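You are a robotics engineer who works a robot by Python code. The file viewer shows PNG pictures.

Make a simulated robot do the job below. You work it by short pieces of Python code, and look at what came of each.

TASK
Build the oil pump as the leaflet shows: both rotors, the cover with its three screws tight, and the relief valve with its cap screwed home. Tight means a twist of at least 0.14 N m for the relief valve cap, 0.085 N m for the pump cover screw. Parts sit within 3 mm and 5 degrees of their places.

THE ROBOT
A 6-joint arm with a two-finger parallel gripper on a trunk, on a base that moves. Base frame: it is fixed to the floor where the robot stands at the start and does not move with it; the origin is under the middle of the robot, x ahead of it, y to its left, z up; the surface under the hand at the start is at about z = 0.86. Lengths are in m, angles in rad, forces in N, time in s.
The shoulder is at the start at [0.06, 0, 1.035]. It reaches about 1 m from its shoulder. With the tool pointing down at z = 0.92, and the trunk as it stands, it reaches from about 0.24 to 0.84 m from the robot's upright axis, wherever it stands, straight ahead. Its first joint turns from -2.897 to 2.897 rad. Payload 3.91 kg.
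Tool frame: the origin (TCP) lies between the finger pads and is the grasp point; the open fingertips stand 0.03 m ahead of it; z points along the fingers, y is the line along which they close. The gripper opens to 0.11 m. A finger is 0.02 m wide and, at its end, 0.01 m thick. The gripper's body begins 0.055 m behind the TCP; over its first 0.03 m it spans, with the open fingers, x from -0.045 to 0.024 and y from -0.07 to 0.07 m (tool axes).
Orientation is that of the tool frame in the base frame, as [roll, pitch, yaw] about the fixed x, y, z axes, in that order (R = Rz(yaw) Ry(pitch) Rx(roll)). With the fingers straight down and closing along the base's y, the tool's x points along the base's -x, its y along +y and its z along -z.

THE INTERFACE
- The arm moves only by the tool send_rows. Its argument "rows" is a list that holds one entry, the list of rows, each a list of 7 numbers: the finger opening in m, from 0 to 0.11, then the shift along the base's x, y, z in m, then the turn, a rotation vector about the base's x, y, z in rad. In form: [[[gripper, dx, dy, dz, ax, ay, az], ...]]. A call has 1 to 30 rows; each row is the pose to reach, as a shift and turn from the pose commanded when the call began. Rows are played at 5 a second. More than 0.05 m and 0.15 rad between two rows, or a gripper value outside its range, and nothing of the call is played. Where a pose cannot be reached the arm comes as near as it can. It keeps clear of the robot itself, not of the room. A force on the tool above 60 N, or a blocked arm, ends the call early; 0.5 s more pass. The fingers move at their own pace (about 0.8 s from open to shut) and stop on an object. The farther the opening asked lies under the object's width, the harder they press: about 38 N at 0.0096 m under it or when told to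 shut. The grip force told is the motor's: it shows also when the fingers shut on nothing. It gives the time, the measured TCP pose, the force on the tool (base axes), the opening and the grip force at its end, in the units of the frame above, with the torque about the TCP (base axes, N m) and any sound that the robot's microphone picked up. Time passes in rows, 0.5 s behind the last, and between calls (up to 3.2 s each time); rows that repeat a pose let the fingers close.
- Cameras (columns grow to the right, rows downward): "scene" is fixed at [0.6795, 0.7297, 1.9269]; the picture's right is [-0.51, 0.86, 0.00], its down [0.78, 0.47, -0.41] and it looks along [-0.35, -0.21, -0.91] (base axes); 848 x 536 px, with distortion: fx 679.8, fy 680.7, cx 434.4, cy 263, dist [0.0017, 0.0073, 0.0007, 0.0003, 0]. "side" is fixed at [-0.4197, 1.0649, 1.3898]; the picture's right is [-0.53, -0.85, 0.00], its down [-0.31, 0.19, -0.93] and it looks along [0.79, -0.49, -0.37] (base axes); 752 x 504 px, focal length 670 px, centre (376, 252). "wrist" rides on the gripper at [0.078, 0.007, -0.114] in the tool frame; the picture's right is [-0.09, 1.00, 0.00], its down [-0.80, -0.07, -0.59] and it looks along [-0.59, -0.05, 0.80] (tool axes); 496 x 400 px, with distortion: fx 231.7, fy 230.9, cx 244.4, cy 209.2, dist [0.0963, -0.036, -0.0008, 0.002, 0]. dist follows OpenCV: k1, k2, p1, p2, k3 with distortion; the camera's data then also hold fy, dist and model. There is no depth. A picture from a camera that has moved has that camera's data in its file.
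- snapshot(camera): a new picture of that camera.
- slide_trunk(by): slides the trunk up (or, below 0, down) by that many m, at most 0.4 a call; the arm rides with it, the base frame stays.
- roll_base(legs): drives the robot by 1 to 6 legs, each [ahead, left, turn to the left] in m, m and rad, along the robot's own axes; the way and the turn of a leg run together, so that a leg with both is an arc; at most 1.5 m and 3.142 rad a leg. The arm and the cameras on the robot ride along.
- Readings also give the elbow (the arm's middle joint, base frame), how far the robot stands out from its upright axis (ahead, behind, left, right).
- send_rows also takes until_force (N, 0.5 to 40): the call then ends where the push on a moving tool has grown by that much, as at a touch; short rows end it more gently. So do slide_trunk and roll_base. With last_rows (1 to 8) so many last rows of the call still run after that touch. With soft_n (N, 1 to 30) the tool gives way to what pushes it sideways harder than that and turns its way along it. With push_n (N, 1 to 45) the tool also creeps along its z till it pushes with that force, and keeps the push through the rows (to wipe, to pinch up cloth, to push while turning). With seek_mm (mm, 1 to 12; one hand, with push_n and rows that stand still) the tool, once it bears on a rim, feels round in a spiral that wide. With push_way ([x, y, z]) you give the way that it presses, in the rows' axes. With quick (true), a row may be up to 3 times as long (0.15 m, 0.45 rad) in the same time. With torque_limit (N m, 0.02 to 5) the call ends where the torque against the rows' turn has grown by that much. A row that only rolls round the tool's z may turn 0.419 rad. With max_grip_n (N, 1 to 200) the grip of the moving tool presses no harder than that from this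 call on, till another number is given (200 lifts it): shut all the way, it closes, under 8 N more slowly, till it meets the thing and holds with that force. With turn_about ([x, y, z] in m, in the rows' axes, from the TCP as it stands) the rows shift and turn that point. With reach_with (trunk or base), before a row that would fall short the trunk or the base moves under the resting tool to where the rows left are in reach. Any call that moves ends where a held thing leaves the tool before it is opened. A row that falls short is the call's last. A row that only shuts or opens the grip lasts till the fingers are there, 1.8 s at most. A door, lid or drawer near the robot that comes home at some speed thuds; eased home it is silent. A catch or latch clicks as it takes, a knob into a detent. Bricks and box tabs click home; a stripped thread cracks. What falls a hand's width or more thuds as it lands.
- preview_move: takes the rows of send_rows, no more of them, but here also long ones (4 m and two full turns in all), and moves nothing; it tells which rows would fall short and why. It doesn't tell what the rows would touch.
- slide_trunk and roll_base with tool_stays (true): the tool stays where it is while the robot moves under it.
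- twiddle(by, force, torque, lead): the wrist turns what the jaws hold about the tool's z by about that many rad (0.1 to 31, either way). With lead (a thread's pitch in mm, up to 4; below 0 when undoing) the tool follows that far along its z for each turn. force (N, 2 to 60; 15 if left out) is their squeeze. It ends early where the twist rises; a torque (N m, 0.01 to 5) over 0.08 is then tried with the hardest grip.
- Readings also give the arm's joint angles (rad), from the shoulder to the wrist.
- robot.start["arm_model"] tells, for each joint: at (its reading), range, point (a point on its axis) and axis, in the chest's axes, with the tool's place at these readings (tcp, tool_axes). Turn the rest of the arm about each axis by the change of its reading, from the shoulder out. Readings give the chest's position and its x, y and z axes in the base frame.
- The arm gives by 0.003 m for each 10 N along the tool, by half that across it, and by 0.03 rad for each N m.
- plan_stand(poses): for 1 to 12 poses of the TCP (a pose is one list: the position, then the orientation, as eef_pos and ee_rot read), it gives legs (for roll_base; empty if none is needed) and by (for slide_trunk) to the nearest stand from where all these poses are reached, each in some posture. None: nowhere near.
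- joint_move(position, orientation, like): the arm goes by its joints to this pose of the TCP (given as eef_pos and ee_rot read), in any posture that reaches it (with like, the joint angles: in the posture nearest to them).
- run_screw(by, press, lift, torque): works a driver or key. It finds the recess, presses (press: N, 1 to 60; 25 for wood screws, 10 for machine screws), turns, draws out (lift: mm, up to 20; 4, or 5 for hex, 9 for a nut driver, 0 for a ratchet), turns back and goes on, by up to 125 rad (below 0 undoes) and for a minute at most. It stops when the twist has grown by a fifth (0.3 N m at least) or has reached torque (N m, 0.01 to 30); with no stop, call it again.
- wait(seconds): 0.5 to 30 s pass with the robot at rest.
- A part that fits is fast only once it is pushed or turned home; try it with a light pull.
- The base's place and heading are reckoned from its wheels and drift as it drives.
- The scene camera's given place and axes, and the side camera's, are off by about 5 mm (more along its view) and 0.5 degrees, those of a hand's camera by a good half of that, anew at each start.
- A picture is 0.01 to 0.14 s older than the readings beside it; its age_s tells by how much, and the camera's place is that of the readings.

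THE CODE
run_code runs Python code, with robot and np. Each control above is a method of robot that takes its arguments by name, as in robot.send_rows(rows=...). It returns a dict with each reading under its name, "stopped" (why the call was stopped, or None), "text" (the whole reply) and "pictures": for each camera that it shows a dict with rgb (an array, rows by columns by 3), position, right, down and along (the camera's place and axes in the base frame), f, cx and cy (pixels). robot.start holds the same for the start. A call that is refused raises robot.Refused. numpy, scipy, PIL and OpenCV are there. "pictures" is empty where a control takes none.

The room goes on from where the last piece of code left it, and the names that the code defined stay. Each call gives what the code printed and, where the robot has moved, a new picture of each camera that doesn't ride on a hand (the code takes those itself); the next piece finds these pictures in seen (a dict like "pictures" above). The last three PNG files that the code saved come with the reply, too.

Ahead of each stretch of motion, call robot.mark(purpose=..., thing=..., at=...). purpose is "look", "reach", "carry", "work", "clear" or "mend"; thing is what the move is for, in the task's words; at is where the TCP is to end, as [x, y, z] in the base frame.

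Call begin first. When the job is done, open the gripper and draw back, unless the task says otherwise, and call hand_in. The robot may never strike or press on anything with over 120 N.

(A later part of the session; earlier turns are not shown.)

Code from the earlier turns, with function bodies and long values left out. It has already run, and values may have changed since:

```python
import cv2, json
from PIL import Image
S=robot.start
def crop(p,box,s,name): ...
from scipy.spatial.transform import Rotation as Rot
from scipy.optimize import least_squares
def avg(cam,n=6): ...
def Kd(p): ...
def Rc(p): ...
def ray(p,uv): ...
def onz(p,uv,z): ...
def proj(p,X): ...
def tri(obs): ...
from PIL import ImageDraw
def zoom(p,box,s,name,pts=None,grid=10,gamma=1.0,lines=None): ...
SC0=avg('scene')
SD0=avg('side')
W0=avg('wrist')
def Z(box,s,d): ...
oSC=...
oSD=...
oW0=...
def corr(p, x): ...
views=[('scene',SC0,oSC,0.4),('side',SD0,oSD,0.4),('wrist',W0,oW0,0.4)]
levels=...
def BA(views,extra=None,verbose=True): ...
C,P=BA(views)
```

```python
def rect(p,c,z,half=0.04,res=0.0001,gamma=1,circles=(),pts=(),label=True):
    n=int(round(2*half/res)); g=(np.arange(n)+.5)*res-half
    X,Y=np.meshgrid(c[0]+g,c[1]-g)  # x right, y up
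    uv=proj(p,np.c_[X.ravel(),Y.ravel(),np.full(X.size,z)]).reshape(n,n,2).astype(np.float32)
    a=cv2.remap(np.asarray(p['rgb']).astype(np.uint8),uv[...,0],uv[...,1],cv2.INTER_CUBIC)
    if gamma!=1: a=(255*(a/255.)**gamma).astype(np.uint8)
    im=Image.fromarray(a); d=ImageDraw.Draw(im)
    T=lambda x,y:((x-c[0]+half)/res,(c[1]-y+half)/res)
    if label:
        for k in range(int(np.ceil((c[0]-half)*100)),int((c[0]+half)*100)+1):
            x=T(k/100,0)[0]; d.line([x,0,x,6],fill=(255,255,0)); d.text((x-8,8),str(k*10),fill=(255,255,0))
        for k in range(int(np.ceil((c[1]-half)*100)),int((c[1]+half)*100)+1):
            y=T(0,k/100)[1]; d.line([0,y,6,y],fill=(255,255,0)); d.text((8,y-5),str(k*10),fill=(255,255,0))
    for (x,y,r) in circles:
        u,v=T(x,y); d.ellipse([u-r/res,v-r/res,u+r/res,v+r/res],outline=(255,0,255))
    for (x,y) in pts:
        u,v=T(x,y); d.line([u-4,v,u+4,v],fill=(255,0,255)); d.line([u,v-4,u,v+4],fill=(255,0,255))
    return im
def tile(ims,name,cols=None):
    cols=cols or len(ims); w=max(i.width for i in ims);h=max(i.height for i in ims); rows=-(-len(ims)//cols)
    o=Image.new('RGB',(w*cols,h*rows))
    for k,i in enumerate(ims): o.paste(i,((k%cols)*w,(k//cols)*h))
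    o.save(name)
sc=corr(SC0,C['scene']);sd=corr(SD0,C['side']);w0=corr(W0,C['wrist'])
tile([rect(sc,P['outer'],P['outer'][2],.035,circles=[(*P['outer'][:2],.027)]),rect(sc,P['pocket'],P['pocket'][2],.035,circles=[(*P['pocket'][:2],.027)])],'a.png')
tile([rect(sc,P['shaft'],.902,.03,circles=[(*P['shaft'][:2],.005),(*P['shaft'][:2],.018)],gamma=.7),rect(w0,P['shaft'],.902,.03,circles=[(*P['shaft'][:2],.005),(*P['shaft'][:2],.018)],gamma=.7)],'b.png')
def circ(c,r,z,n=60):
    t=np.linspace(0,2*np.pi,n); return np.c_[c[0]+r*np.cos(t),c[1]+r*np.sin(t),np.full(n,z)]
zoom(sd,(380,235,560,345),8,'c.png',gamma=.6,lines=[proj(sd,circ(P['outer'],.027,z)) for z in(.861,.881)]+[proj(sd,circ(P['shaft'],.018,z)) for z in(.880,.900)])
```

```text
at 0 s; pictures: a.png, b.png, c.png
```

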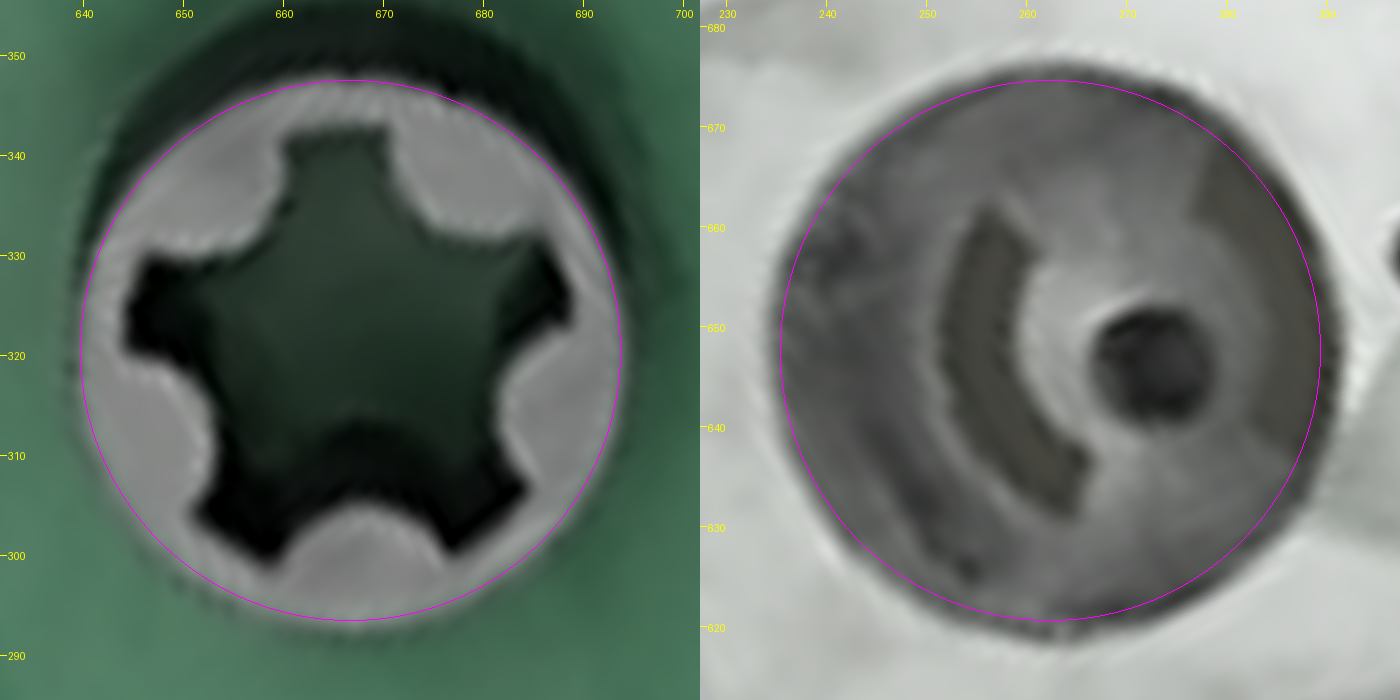

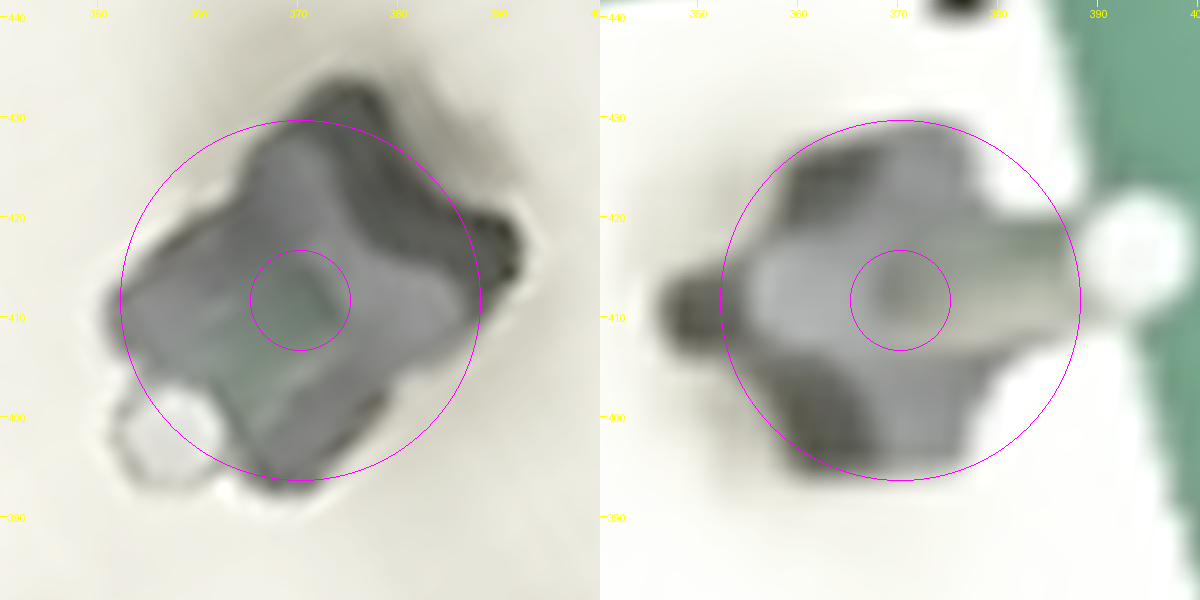

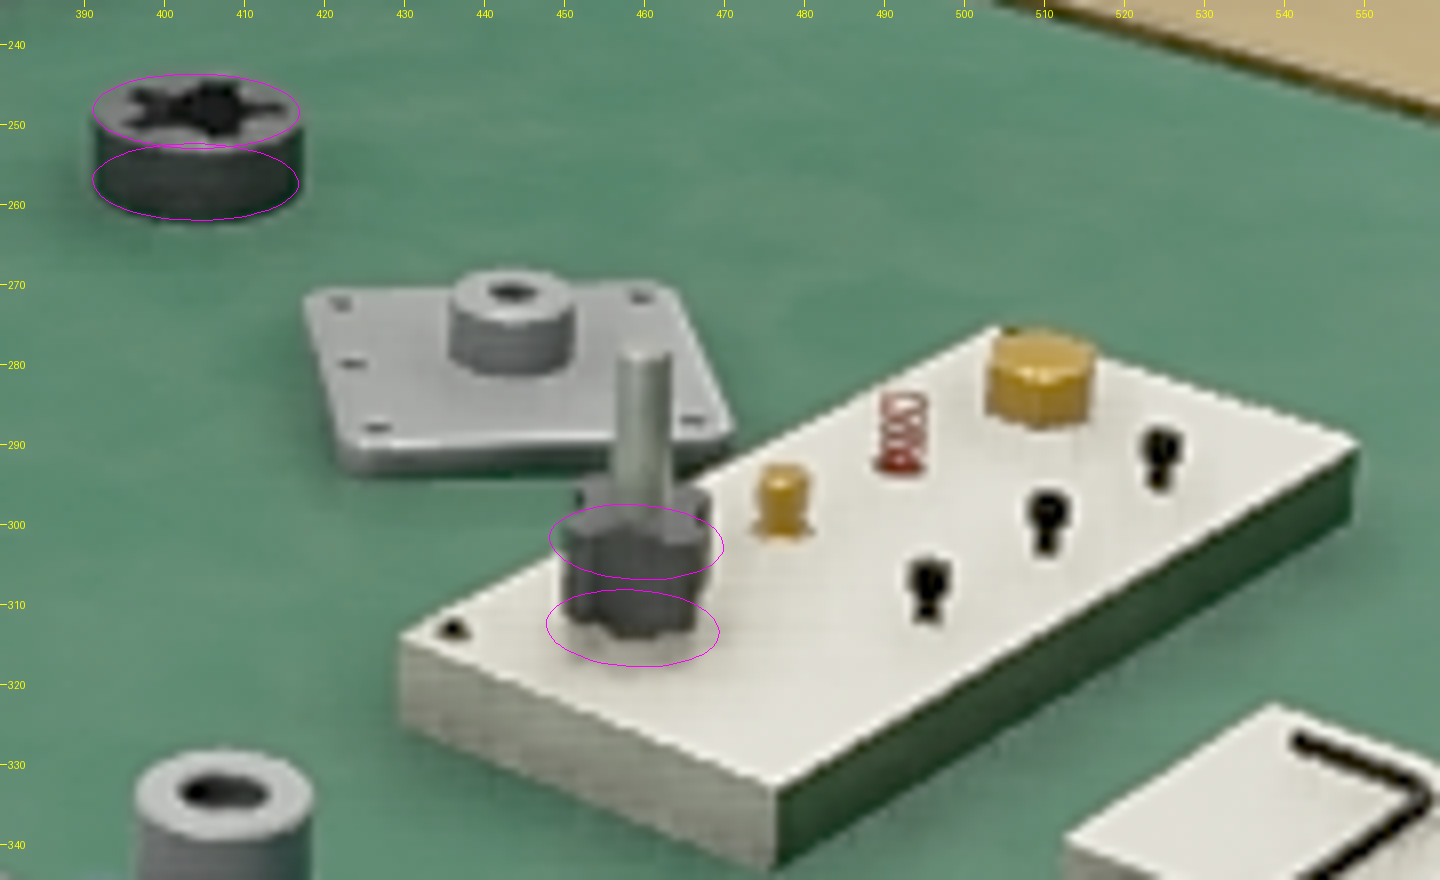

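```python
R0=np.diag([-1.,1,-1])
def Ry_(deg): return Rot.from_euler('z',deg,degrees=True).as_matrix()@R0
last=S; LOG=[]
def pose(r=None):
    r=r or last; return np.array(r['eef_pos'],float),Rot.from_euler('xyz',r['ee_rot']).as_matrix()
def yawtilt(R):
    M=R@R0.T; y=np.degrees(np.arctan2(M[1,0]-M[0,1],M[0,0]+M[1,1])); return y,np.degrees(R[:2,2])
def show(r):
    p,R=pose(r); y,t=yawtilt(R)
    print('t',r['time'],'pos',np.round(p*1000,1),'yaw %.2f'%y,'lean',np.round(t,2),'F',r['ft_force'],'T',r['torque'],'grip',r['grip_width'],r['grip_force'],'stop:',r['stopped'],'| sound:',r.get('sound'))
def took(r,quiet=False):
    global last; last=r; LOG.append({k:v for k,v in r.items() if k!='pictures'})
    if not quiet: show(r)
    return r
def send(rows,**kw): return took(robot.send_rows(rows=[[list(map(float,x)) for x in rows]],**kw))
def path_rows(pts,Rt,g,v=0.2,w=0.6,g0=None,hold=0,rad=0.04,nmin=2,frm=None,rot_span=(0,1)):
    p0,Rs=frm or pose()
    W=[p0]+[np.array(q,float) for q in pts]
    D=[W[0]]
    for i in range(1,len(W)-1):
        a,b,c=W[i-1],W[i],W[i+1]; la,lc=np.linalg.norm(a-b),np.linalg.norm(c-b)
        A=b+(a-b)*min(rad/la,0.5); B=b+(c-b)*min(rad/lc,0.5)
        D+=[(1-t)**2*A+2*t*(1-t)*b+t*t*B for t in np.linspace(0,1,12)]
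    D=np.array(D+[W[-1]]); s=np.r_[0,np.cumsum(np.linalg.norm(np.diff(D,axis=0),axis=1))]; L=s[-1]
    rv=Rot.from_matrix(Rt@Rs.T).as_rotvec() if Rt is not None else np.zeros(3)
    n=nmin
    while True:
        t=np.arange(0,n+1)/n; a=0.25
        u=np.where(t<a,t*t/(2*a),np.where(t>1-a,(1-a)-(1-t)**2/(2*a),t-a/2))/(1-a)
        X=np.c_[[np.interp(u*L,s,D[:,k]) for k in range(3)]].T-p0
        ur=np.clip((u-rot_span[0])/(rot_span[1]-rot_span[0]),0,1)
        if (np.diff(u).max()*L<=min(v*0.2,0.049) and np.diff(ur).max()*np.linalg.norm(rv)<=min(w*0.2,0.145)) or n>=30-hold: break
        n+=1
    rows=[[g,*X[i],*(rv*ur[i])] for i in range(1,n+1)]
    return rows+[rows[-1]]*hold
def go(pts,yaw,g,v=0.2,w=0.6,hold=0,rad=0.04,nmin=2,rot_span=(0,1),**kw):
    if np.ndim(pts)==1: pts=[pts]
    Rt=None if yaw is None else (Ry_(yaw) if np.ndim(yaw)==0 else yaw)
    return send(path_rows(pts,Rt,g,v,w,hold=hold,rad=rad,nmin=nmin,rot_span=rot_span),**kw)
def wshot(n=5):
    p=avg('wrist',n); p['tcp'],p['R']=pose(); p['g']=last['grip_width']; return p
W0['tcp'],W0['R']=pose(S); W0['g']=S['grip_width']
print('leaflet',onz(sc,(448,425),.862),onz(sc,(725,493),.862),onz(sd,(305,324),.862))
tgt=[*P['outer'][:2],0.945]
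rows=path_rows([tgt],Ry_(0),0.076)
print(robot.preview_move(rows=[rows])['text'])
robot.mark(purpose='reach',thing='outer rotor',at=[tgt[0],tgt[1],0.902])
r=send(rows); print(r['text'])
W1=wshot(); SC1=avg('scene'); SD1=avg('side')
w1=corr(W1,C['wrist'])
zoom(w1,(0,0,496,400),2.5,'a.png',grid=20,gamma=.7,lines=[proj(w1,circ(P['outer'],.0278,z)) for z in(.861,.881)])
```

```text
leaflet [0.50070162 0.63683908 0.862     ] [0.37678708 1.04253445 0.862     ] [0.50442395 0.63232478 0.862     ]
every row is in reach
t 4.5 pos [666.4 319.3 943.1] yaw -0.09 lean [-0.06 -0.09] F [-0.2, -0.8, -0.4] T [-0.01, -0.02, 0.02] grip 0.0764 0.0 stop: None | sound: None
time: 4.5
eef_pos: [0.6664, 0.3193, 0.9431]
ee_rot: [-3.14, -0.001, 3.14]
ft_force: [-0.2, -0.8, -0.4]
torque: [-0.01, -0.02, 0.02]
grip_width: 0.0764
grip_force: 0.0
joint angles: [-0.579, 1.044, 0.0, 0.796, -0.002, 1.302, 0.579]
elbow: [0.3491, 0.1874, 1.2969]
joints allow a turn about the tool's z of: [2.443, -3.491]
trunk travel left (down, up): [-0.45, 0.09]
robot x, y, heading: [-0.0016, 0.0045, 0.003]
stands out: [0.716, 0.28, 0.425, 0.28]
chest position: [0.0011, 0.001, 1.0353]
chest axes: [[1.0, 0.0, -0.0016], [0.0, 1.0, -0.0013], [0.0016, 0.0013, 1.0]]
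at 5 s; pictures: scene, side, a.png
```

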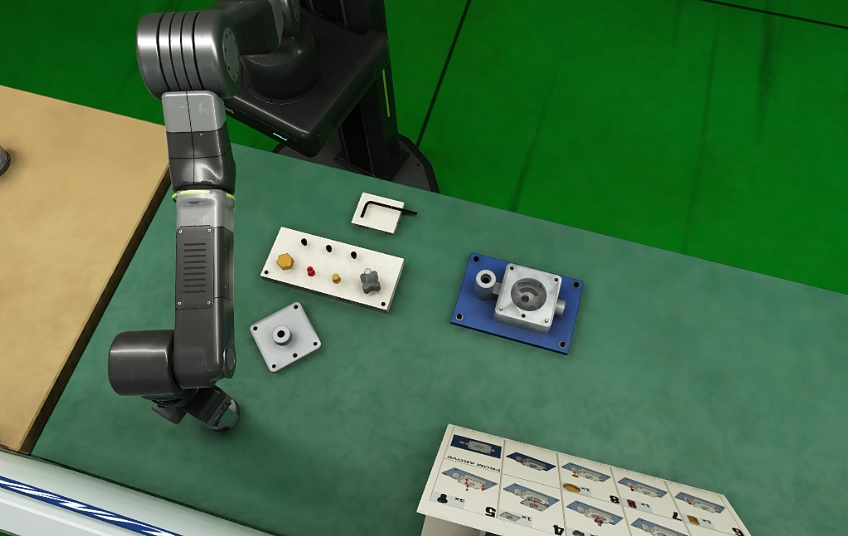

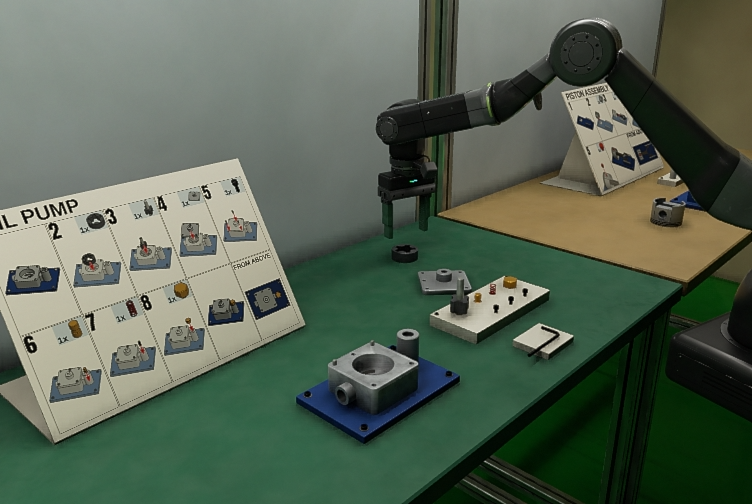

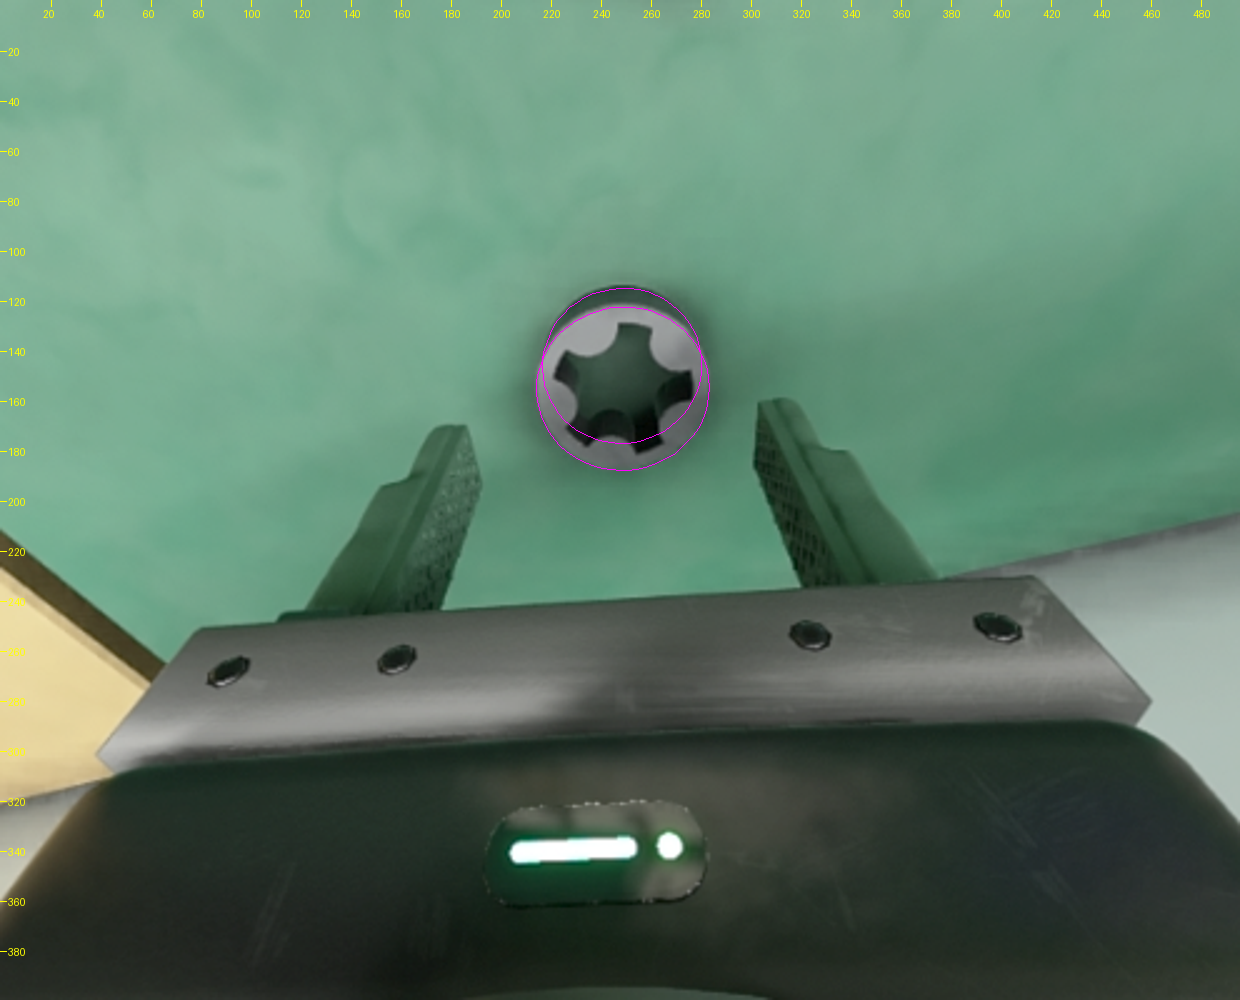

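```python
def fingers(p,tcp=None,R=None,g=None):
    tcp=p['tcp'] if tcp is None else tcp; R=p['R'] if R is None else R; g=p['g'] if g is None else g
    L=[]
    for s in(-1,1):
        y=s*g/2
        L.append(proj(p,tcp+np.array([[.01,y,-.01],[.01,y,.01],[.01,y,.03],[-.01,y,.03],[-.01,y,.01],[-.01,y,-.01]])@R.T))
        L.append(proj(p,tcp+np.array([[.01,y,.03],[.01,y+s*.01,.03],[.01,y+s*.01,.02]])@R.T))
    return L
w0=corr(W0,C['wrist'])
tile([zoom(w1,(160,150,210,220),12,None,gamma=.6,lines=fingers(w1)),zoom(w1,(285,145,335,215),12,None,gamma=.6,lines=fingers(w1))],'a.png')
tile([zoom(w0,(130,155,180,225),12,None,gamma=.5,lines=fingers(w0)),zoom(w0,(315,145,365,215),12,None,gamma=.5,lines=fingers(w0))],'b.png')
sd1=corr(SD1,C['side'])
zoom(sd1,(365,160,450,270),10,'c.png',gamma=.6,lines=fingers(sd1,W1['tcp'],W1['R'],W1['g']))
for p in (W0,W1): print(p['R'].T@(p['position']-p['tcp']), Rc(p)@p['R'])
```

```text
[ 0.07802395  0.00659591 -0.11303268] [[-8.56780465e-02  9.96322687e-01 -6.12391422e-04]
 [-8.01251823e-01 -6.92683591e-02 -5.94304140e-01]
 [-5.92161118e-01 -5.04281380e-02  8.04240147e-01]]
[ 0.07792332  0.00519352 -0.11463055] [[-8.49005825e-02  9.96389264e-01  5.71114324e-04]
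 [-8.00987865e-01 -6.79098326e-02 -5.94816521e-01]
 [-5.92630011e-01 -5.09577248e-02  8.03861294e-01]]
at 5 s; pictures: a.png, b.png, c.png
```

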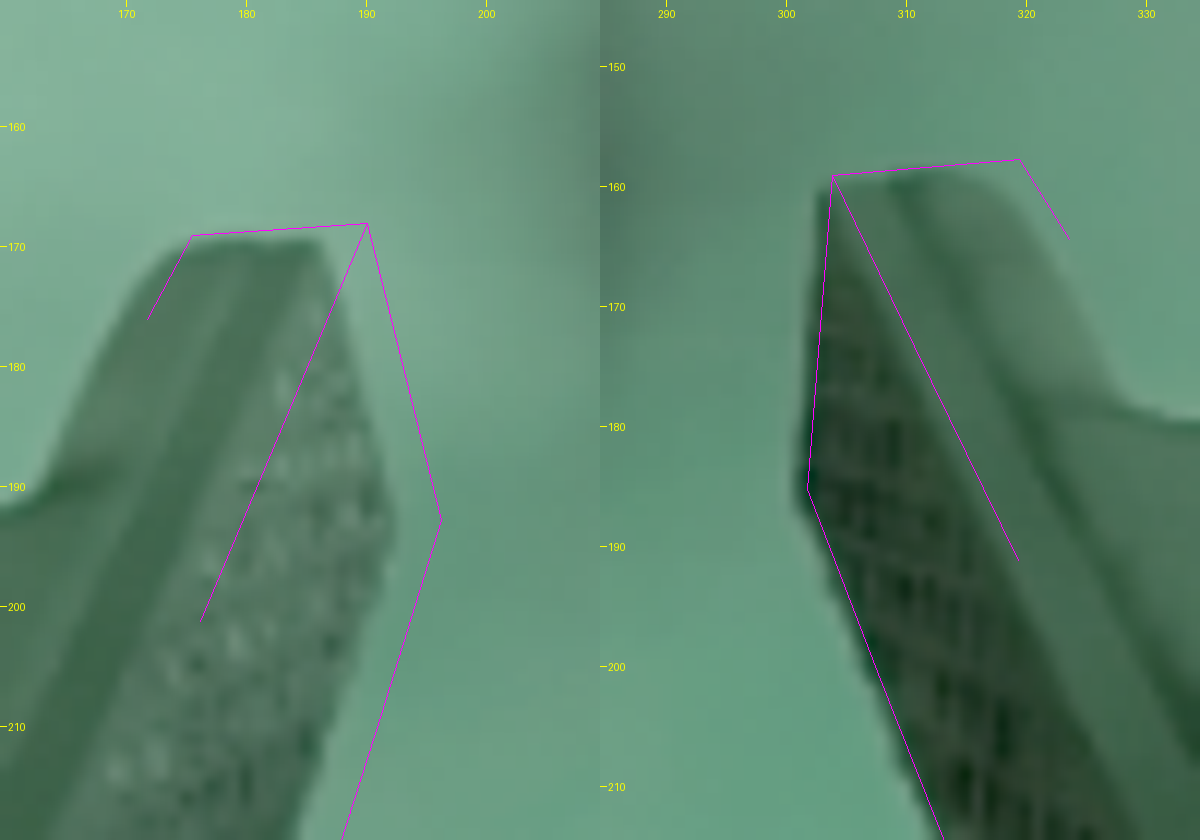

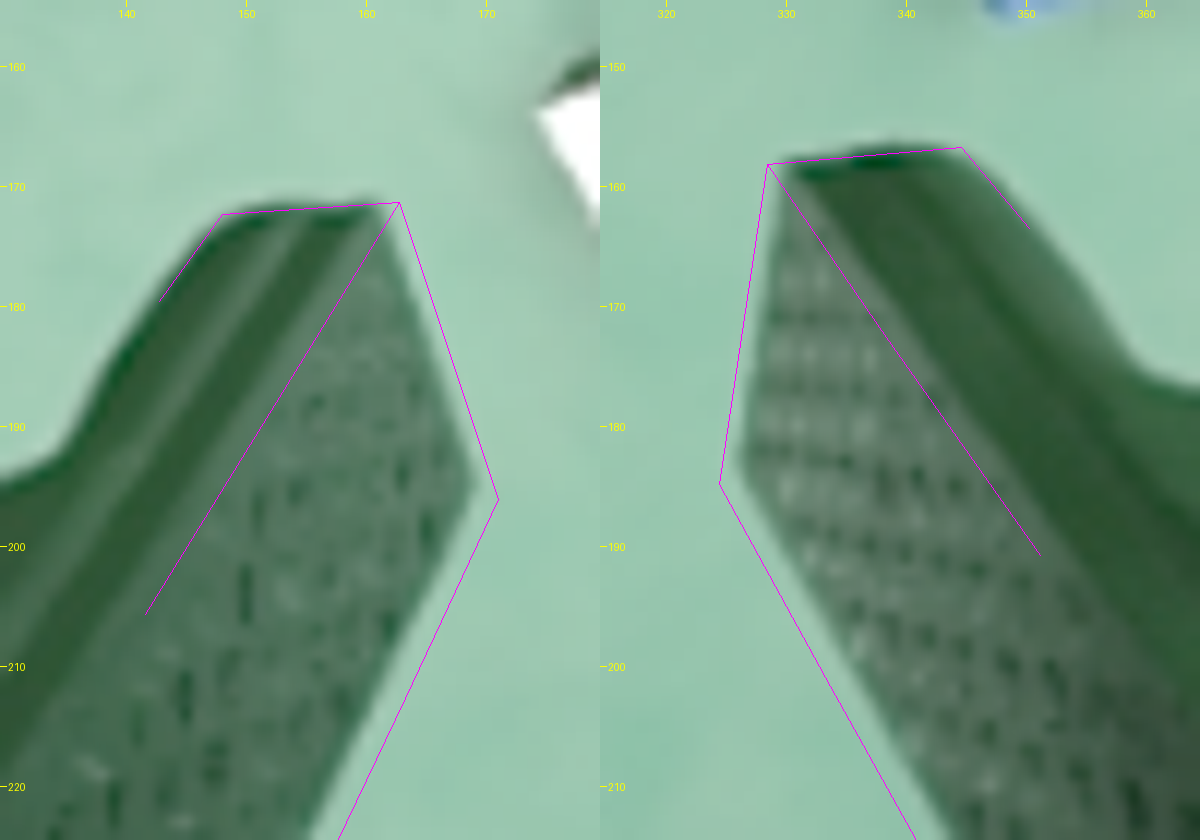

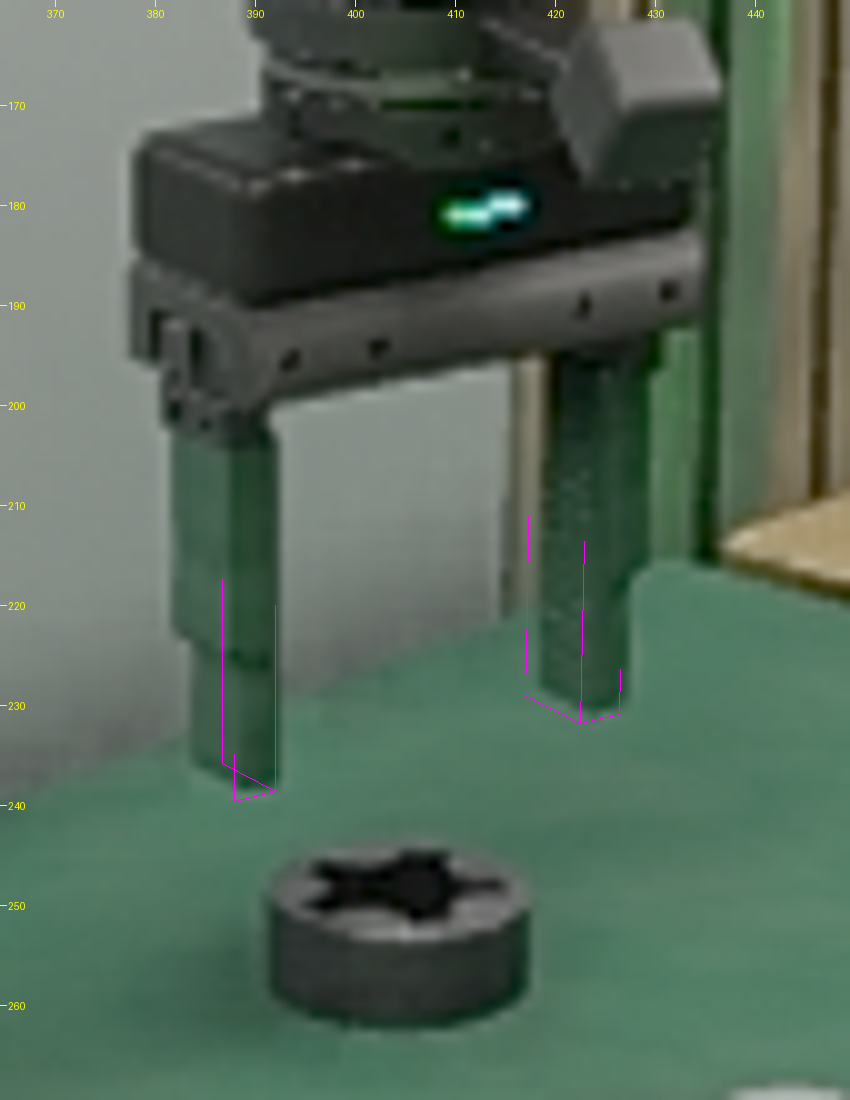

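```python
print('cmd',np.round(np.array(rows[-1][1:4])*1000,2))
print('cam',np.round((W1['position']-W0['position'])*1000,2))
q=robot.snapshot(camera='wrist'); print({k:v for k,v in q.items() if k!='pictures'})
q=q['pictures']['wrist']; print('cam now',np.round((q['position']-W0['position'])*1000,2),q['right'],q['down'],q['along'])
print(r['pictures'].keys())
if 'wrist' in r['pictures']: print('cam at reply',np.round((r['pictures']['wrist']['position']-W0['position'])*1000,2))
print(W0['right'],W0['down'],W0['along'],W0['position'])
print([a for a in dir(robot) if not a.startswith('_')])
```

```text
cmd [ 424.01  -45.67 -254.8 ]
cam [ 423.9  -48.3 -255.1]
{'stopped': None, 'text': 'taken', 'taken': ''}
cam now [ 423.9  -48.3 -255.1] [ 0.0865  0.9962 -0.0022] [ 0.8015 -0.0682  0.5942] [ 0.5917 -0.0532 -0.8044]
dict_keys([])
[ 0.0873  0.9962 -0.0011] [ 0.8018 -0.0696  0.5936] [ 0.5913 -0.0526 -0.8047] [0.1647 0.3731 1.3129]
['Refused', 'start']
at 5 s; pictures: none, as the robot has not moved
```

```python
OFF=np.array([0.078,0.0066,-0.1138])
u,s_,vt=np.linalg.svd(Rc(W0)@W0['R']+Rc(W1)@W1['R']); RM=u@vt   # camera axes in the tool frame (nominal)
def ctcp(p):
    R=Rc(p).T@RM; return np.array(p['position'])-R@OFF,R
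def toolcam(p):
    q=dict(p); q['position']=OFF.copy(); q['right'],q['down'],q['along']=RM; return q
FO=[(0.0764,[(186.0,169.6),(192.4,193.0),(302.6,160.2),(300.6,185.6)]),(0.1099,[(161.0,171.2),(169.3,195.0),(329.7,157.8),(326.0,184.0)])]
def fpts(g): return np.array([[.01,-g/2,.03],[-.01,-g/2,.03],[.01,g/2,.03],[-.01,g/2,.03]])
def fres(x,dg=0):
    c=corr(toolcam(W0),x); return np.concatenate([(proj(c,fpts(g+dg))-np.array(o)).ravel()/0.5 for g,o in FO])
s=least_squares(lambda x:np.r_[fres(x[:6],x[6]),x[:6]/(0.55*np.array([.004,.004,.007,.006,.006,.006])),x[6]/0.001],np.zeros(7),x_scale=.001)
print(np.round(s.x*1000,2),np.round(fres(s.x[:6],s.x[6])*.5,2))
from scipy.ndimage import map_coordinates,gaussian_filter
def gray(p,ch=None):
    a=np.asarray(p['rgb']).astype(float); return a.mean(2) if ch is None else a@np.array(ch)
def edgepts(p,c,r,z,sign=0,span=0.002,ang=(0,360),n=72,ch=None):
    G=gray(p,ch); out=[];st=[]
    for t in np.radians(np.linspace(ang[0],ang[1],n,endpoint=False)):
        rr=np.linspace(r-span,r+span,81); X=np.c_[c[0]+rr*np.cos(t),c[1]+rr*np.sin(t),np.full(81,z)]
        uv=proj(p,X); I=map_coordinates(G,[uv[:,1],uv[:,0]],order=3,prefilter=False,mode='nearest'); d=np.gradient(I)
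        d=np.abs(d) if sign==0 else d*sign; k=d.argmax()
        if 1<k<79: out.append(uv[k]);st.append(d[k])
    return np.array(out)
def fitcirc(p,c,r,z,fixr=False,it=2,**kw):
    c=np.array(c[:2],float)
    for _ in range(it):
        uv=edgepts(p,c,r,z,**kw); X=np.array([onz(p,q,z)[:2] for q in uv]); r0=r
        s=least_squares(lambda x:np.linalg.norm(X-x[:2],axis=1)-(r0 if fixr else x[2]),[*c,r],loss='cauchy',f_scale=0.0002,x_scale=.001)
        c=s.x[:2]; r=r0 if fixr else s.x[2]
    return np.array([*c,z]),r,float(np.median(np.abs(s.fun))),uv
def pc(name,f): print(name,np.round(f[0]*1000,2),'r %.2f'%(f[1]*1000),'res %.2f'%(f[2]*1000),len(f[3]))
CW=s.x[:6]
w1=corr(W1,CW)
for z in(.879,.881,.883): pc('outer',fitcirc(w1,P['outer'],.0278,z,sign=1,ch=[-.5,1,-.5],ang=(-110,110),span=.003))
pc('scene',fitcirc(sc,P['outer'],.0278,.8807,sign=-1,ch=[.5,0,.5]))
pc('pocket',fitcirc(sc,P['pocket'],.0285,.9123,sign=1))
print(ctcp(W1)[0],ctcp(W0)[0])
```

```text
[-0.09 -0.94  1.13  0.88  0.27  0.96  1.48] [-0.15 -0.62  0.07  0.93  0.29 -0.43  0.26  0.48  0.11 -0.53  0.26  0.48
 -0.22 -0.39 -0.6   0.2 ]
outer [666.99 320.71 879.  ] r 28.11 res 0.11 72
outer [666.11 320.75 881.  ] r 27.79 res 0.09 72
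outer [665.22 320.79 883.  ] r 27.47 res 0.11 72
scene [666.7  320.31 880.7 ] r 27.41 res 0.10 72
pocket [262.93 647.46 912.3 ] r 28.78 res 0.14 72
[0.6665082  0.31785497 0.94395766] [0.24254236 0.36623451 1.1990078 ]
at 5 s; pictures: none, as the robot has not moved
```

```python
def rpose(r): return np.array(r['eef_pos'],float),Rot.from_euler('xyz',r['ee_rot']).as_matrix()
CUR=ctcp(W1)
def pose(r=None): return rpose(r) if r is not None else (CUR[0].copy(),CUR[1].copy())
def took(r,quiet=False):
    global last,CUR; last=r
    CUR=ctcp(robot.snapshot(camera='wrist')['pictures']['wrist'])
    LOG.append({**{k:v for k,v in r.items() if k!='pictures'},'cur':CUR})
    if not quiet:
        y,t=yawtilt(CUR[1])
        print('t',r['time'],'tcp',np.round(CUR[0]*1000,1),'(read',np.round(np.array(r['eef_pos'])*1000,1),') yaw %.2f'%y,'lean',np.round(t,2),'F',r['ft_force'],'T',r['torque'],'grip',r['grip_width'],r['grip_force'],'stop:',r['stopped'])
        std=('time','eef_pos','ee_rot','ft_force','torque','grip_width','grip_force','joint angles','elbow','joints allow','trunk travel','robot x','stands out','chest ')
        for l in r['text'].splitlines():
            if not l.startswith(std): print('   >',l)
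    return r
W0['tcp'],W0['R']=ctcp(W0); W1['tcp'],W1['R']=ctcp(W1)
tgt=np.array([.6664,.3207,.9015])
rows=path_rows([tgt],Ry_(0),0.068,v=0.08)
rows+=[[0.0,*rows[-1][1:]]]
r=send(rows,max_grip_n=25)
W2=wshot(); w2=corr(W2,CW)
zoom(w2,(150,110,350,260),6,'a.png',gamma=.7,lines=fingers(w2)+[proj(w2,circ(tgt,.0278,z)) for z in(.8605,.8805)])
SD2=avg('side'); sd2=corr(SD2,C['side']); zoom(sd2,(365,190,450,280),10,'b.png',gamma=.6)
```

```text
t 6.6 tcp [665.5 321.1 902.9] (read [666.5 321.3 902.8] ) yaw -0.21 lean [-0.21  0.17] F [0.3, -0.5, 0.2] T [0.02, 0.0, -0.05] grip 0.0557 23.3 stop: None
at 7 s; pictures: scene, side, a.png, b.png
```

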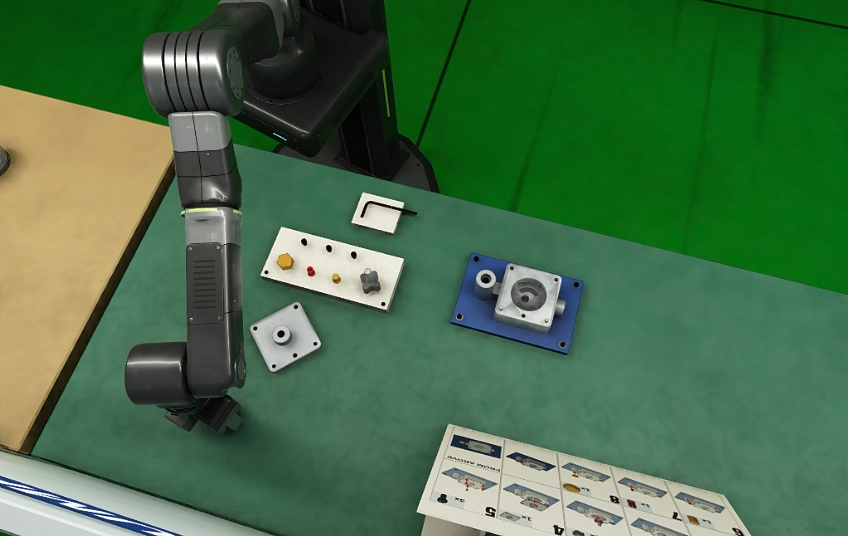

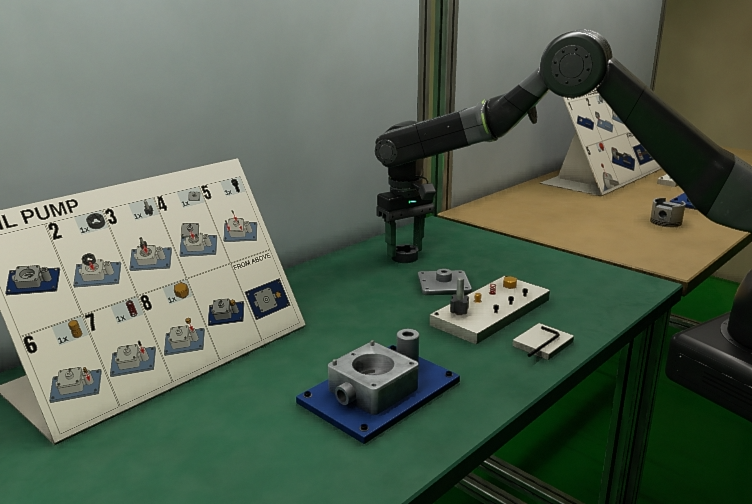

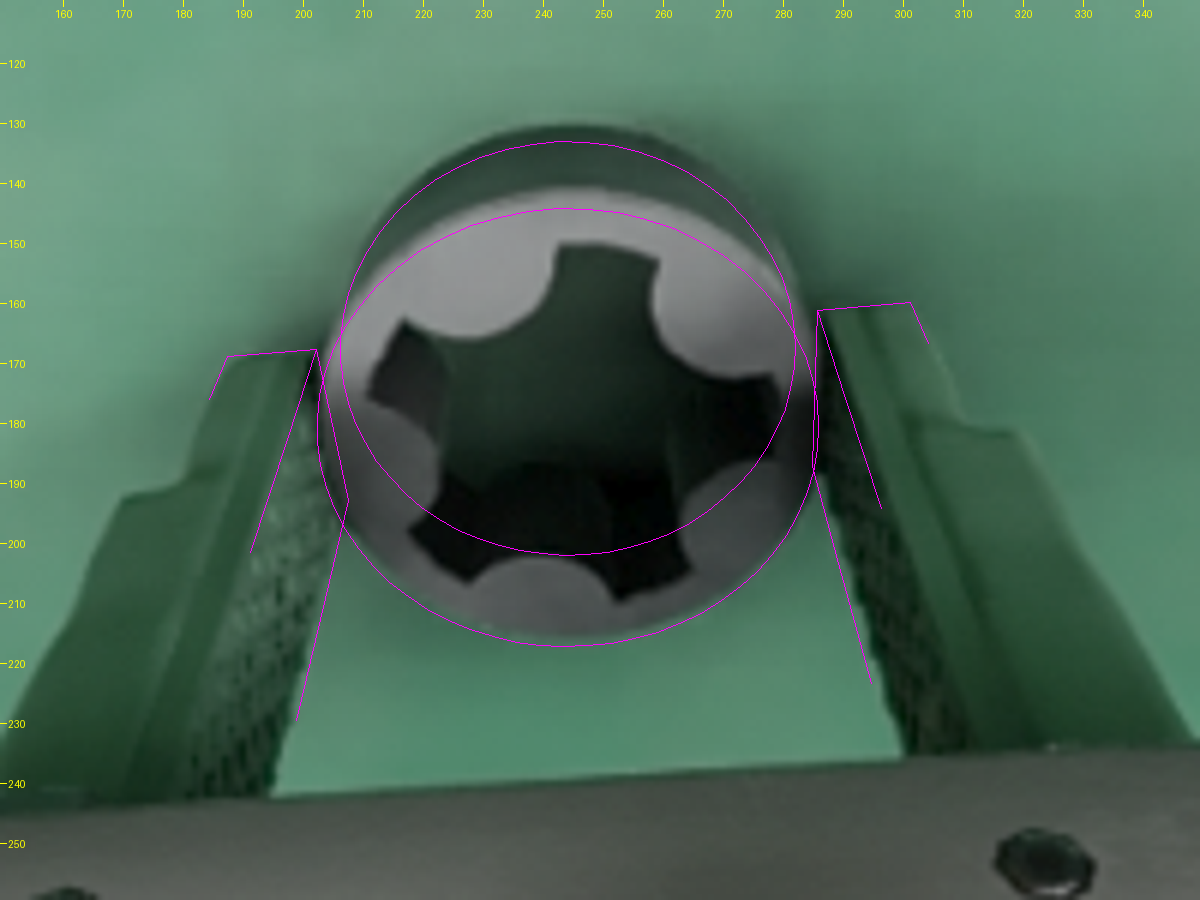

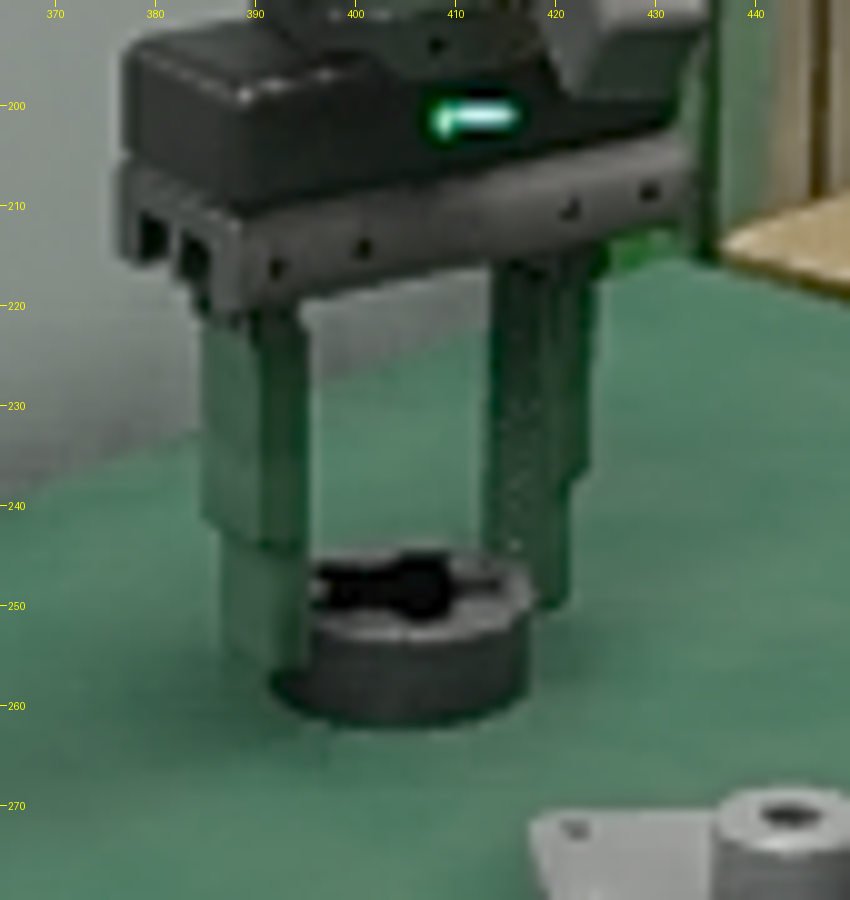

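```python
CMD=[np.array([.6664,.3220,.9021]),Ry_(0)]
def pose(r=None): return rpose(r) if r is not None else (CMD[0].copy(),CMD[1].copy())
def took(r,quiet=False):
    global last,MEAS; last=r
    a=ctcp(robot.snapshot(camera='wrist')['pictures']['wrist']); b=rpose(r)
    MEAS=((a[0]+b[0])/2,Rot.from_matrix([a[1],b[1]]).mean().as_matrix())
    LOG.append({**{k:v for k,v in r.items() if k!='pictures'},'meas':MEAS,'cmd':pose()})
    if not quiet:
        y,t=yawtilt(MEAS[1])
        print('t',r['time'],'cmd',np.round(CMD[0]*1000,1),'%.2f'%yawtilt(CMD[1])[0],'meas',np.round(MEAS[0]*1000,1),'yaw %.2f'%y,'lean',np.round(t,2),'F',r['ft_force'],'T',r['torque'],'grip',r['grip_width'],r['grip_force'],'stop:',r['stopped'])
        std=('time','eef_pos','ee_rot','ft_force','torque','grip_width','grip_force','joint angles','elbow','joints allow','trunk travel','robot x','stands out','chest ')
        for l in r['text'].splitlines():
            if not l.startswith(std): print('   >',l)
    return r
def send(rows,**kw):
    r=robot.send_rows(rows=[[list(map(float,x)) for x in rows]],**kw)
    CMD[0]=CMD[0]+np.array(rows[-1][1:4]); CMD[1]=Rot.from_rotvec(rows[-1][4:7]).as_matrix()@CMD[1]
    took(r); print('   fk',np.round(fk(r)[0]*1000,1),'%.2f'%yawtilt(fk(r)[1])[0],np.round(yawtilt(fk(r)[1])[1],2))
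    return r
AM=S['arm_model']
def fk(r):
    q=np.array(r['joint angles'])-np.array(AM['at']); p=np.array(AM['tcp']); R=np.array(AM['tool_axes']).T
    for i in range(6,-1,-1):
        a=np.array(AM['axis'][i]); 
        if not a.any(): continue
        M=Rot.from_rotvec(a/np.linalg.norm(a)*q[i]).as_matrix(); o=np.array(AM['point'][i]); p=o+M@(p-o); R=M@R
    Ch=np.array(r['chest axes']).T
    return Ch@(p+np.array([0,0,1.035])),Ch@R
print(fk(S)[0],[np.round(fk(l)[0]*1000,1) for l in LOG],[l['chest axes'] for l in LOG])
pk=np.array([.2627,.6475])
robot.mark(purpose='carry',thing='outer rotor',at=[*pk,0.944])
r=go([[.6664,.322,.96],[.55,.39,1.02],[.33,.56,1.02],[*pk,1.005],[*pk,.975]],47,0.0,v=0.22,rad=0.05)
def wcam(p,x=None,tcp=None,R=None):
    tcp=p['tcp'] if tcp is None else tcp; R=p['R'] if R is None else R
    q=dict(p); q['tcp']=tcp;q['R']=R; q['position']=tcp+R@OFF; q['right'],q['down'],q['along']=RM@R.T; return corr(q,CW if x is None else x)
W3=wshot(); w3=wcam(W3); SD3=avg('side'); SC3=avg('scene')
zoom(w3,(100,40,400,260),4.5,'a.png',gamma=.8,pts=proj(w3,[P[k] for k in P]),lines=[proj(w3,circ(pk,.0288,.9123))]+[proj(w3,circ(pk,.0279,w3['tcp'][2]-z)) for z in(.0216,.0416)])
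sd3=corr(SD3,C['side']); zoom(sd3,(300,250,450,420),6,'b.png',gamma=.7,lines=fingers(sd3,W3['tcp'],W3['R'],W3['g']))
```

```text
[0.24259397 0.36469625 1.19956255] [array([666.8, 317.8, 944.5]), array([666.8, 321.1, 903.1])] [[[1.0, 0.0, -0.0016], [0.0, 1.0, -0.0013], [0.0016, 0.0013, 1.0]], [[1.0, 0.0, -0.0016], [0.0, 1.0, -0.0013], [0.0016, 0.0013, 1.0]]]
t 9.4 cmd [262.7 647.5 975. ] 47.00 meas [590.9 365.9 998.1] yaw 11.47 lean [0.07 0.22] F [-0.5, 0.4, 0.4] T [-0.03, -0.06, 0.0] grip 0.0 0.1 stop: stopped in row 6: the held thing left the tool; the commanded pose is now the measured one
   > stopped in row 6: the held thing left the tool; the commanded pose is now the measured one
   fk [591.  364.7 998.3] 11.42 [-0.03  0.23]
at 9 s; pictures: scene, side, a.png, b.png
```

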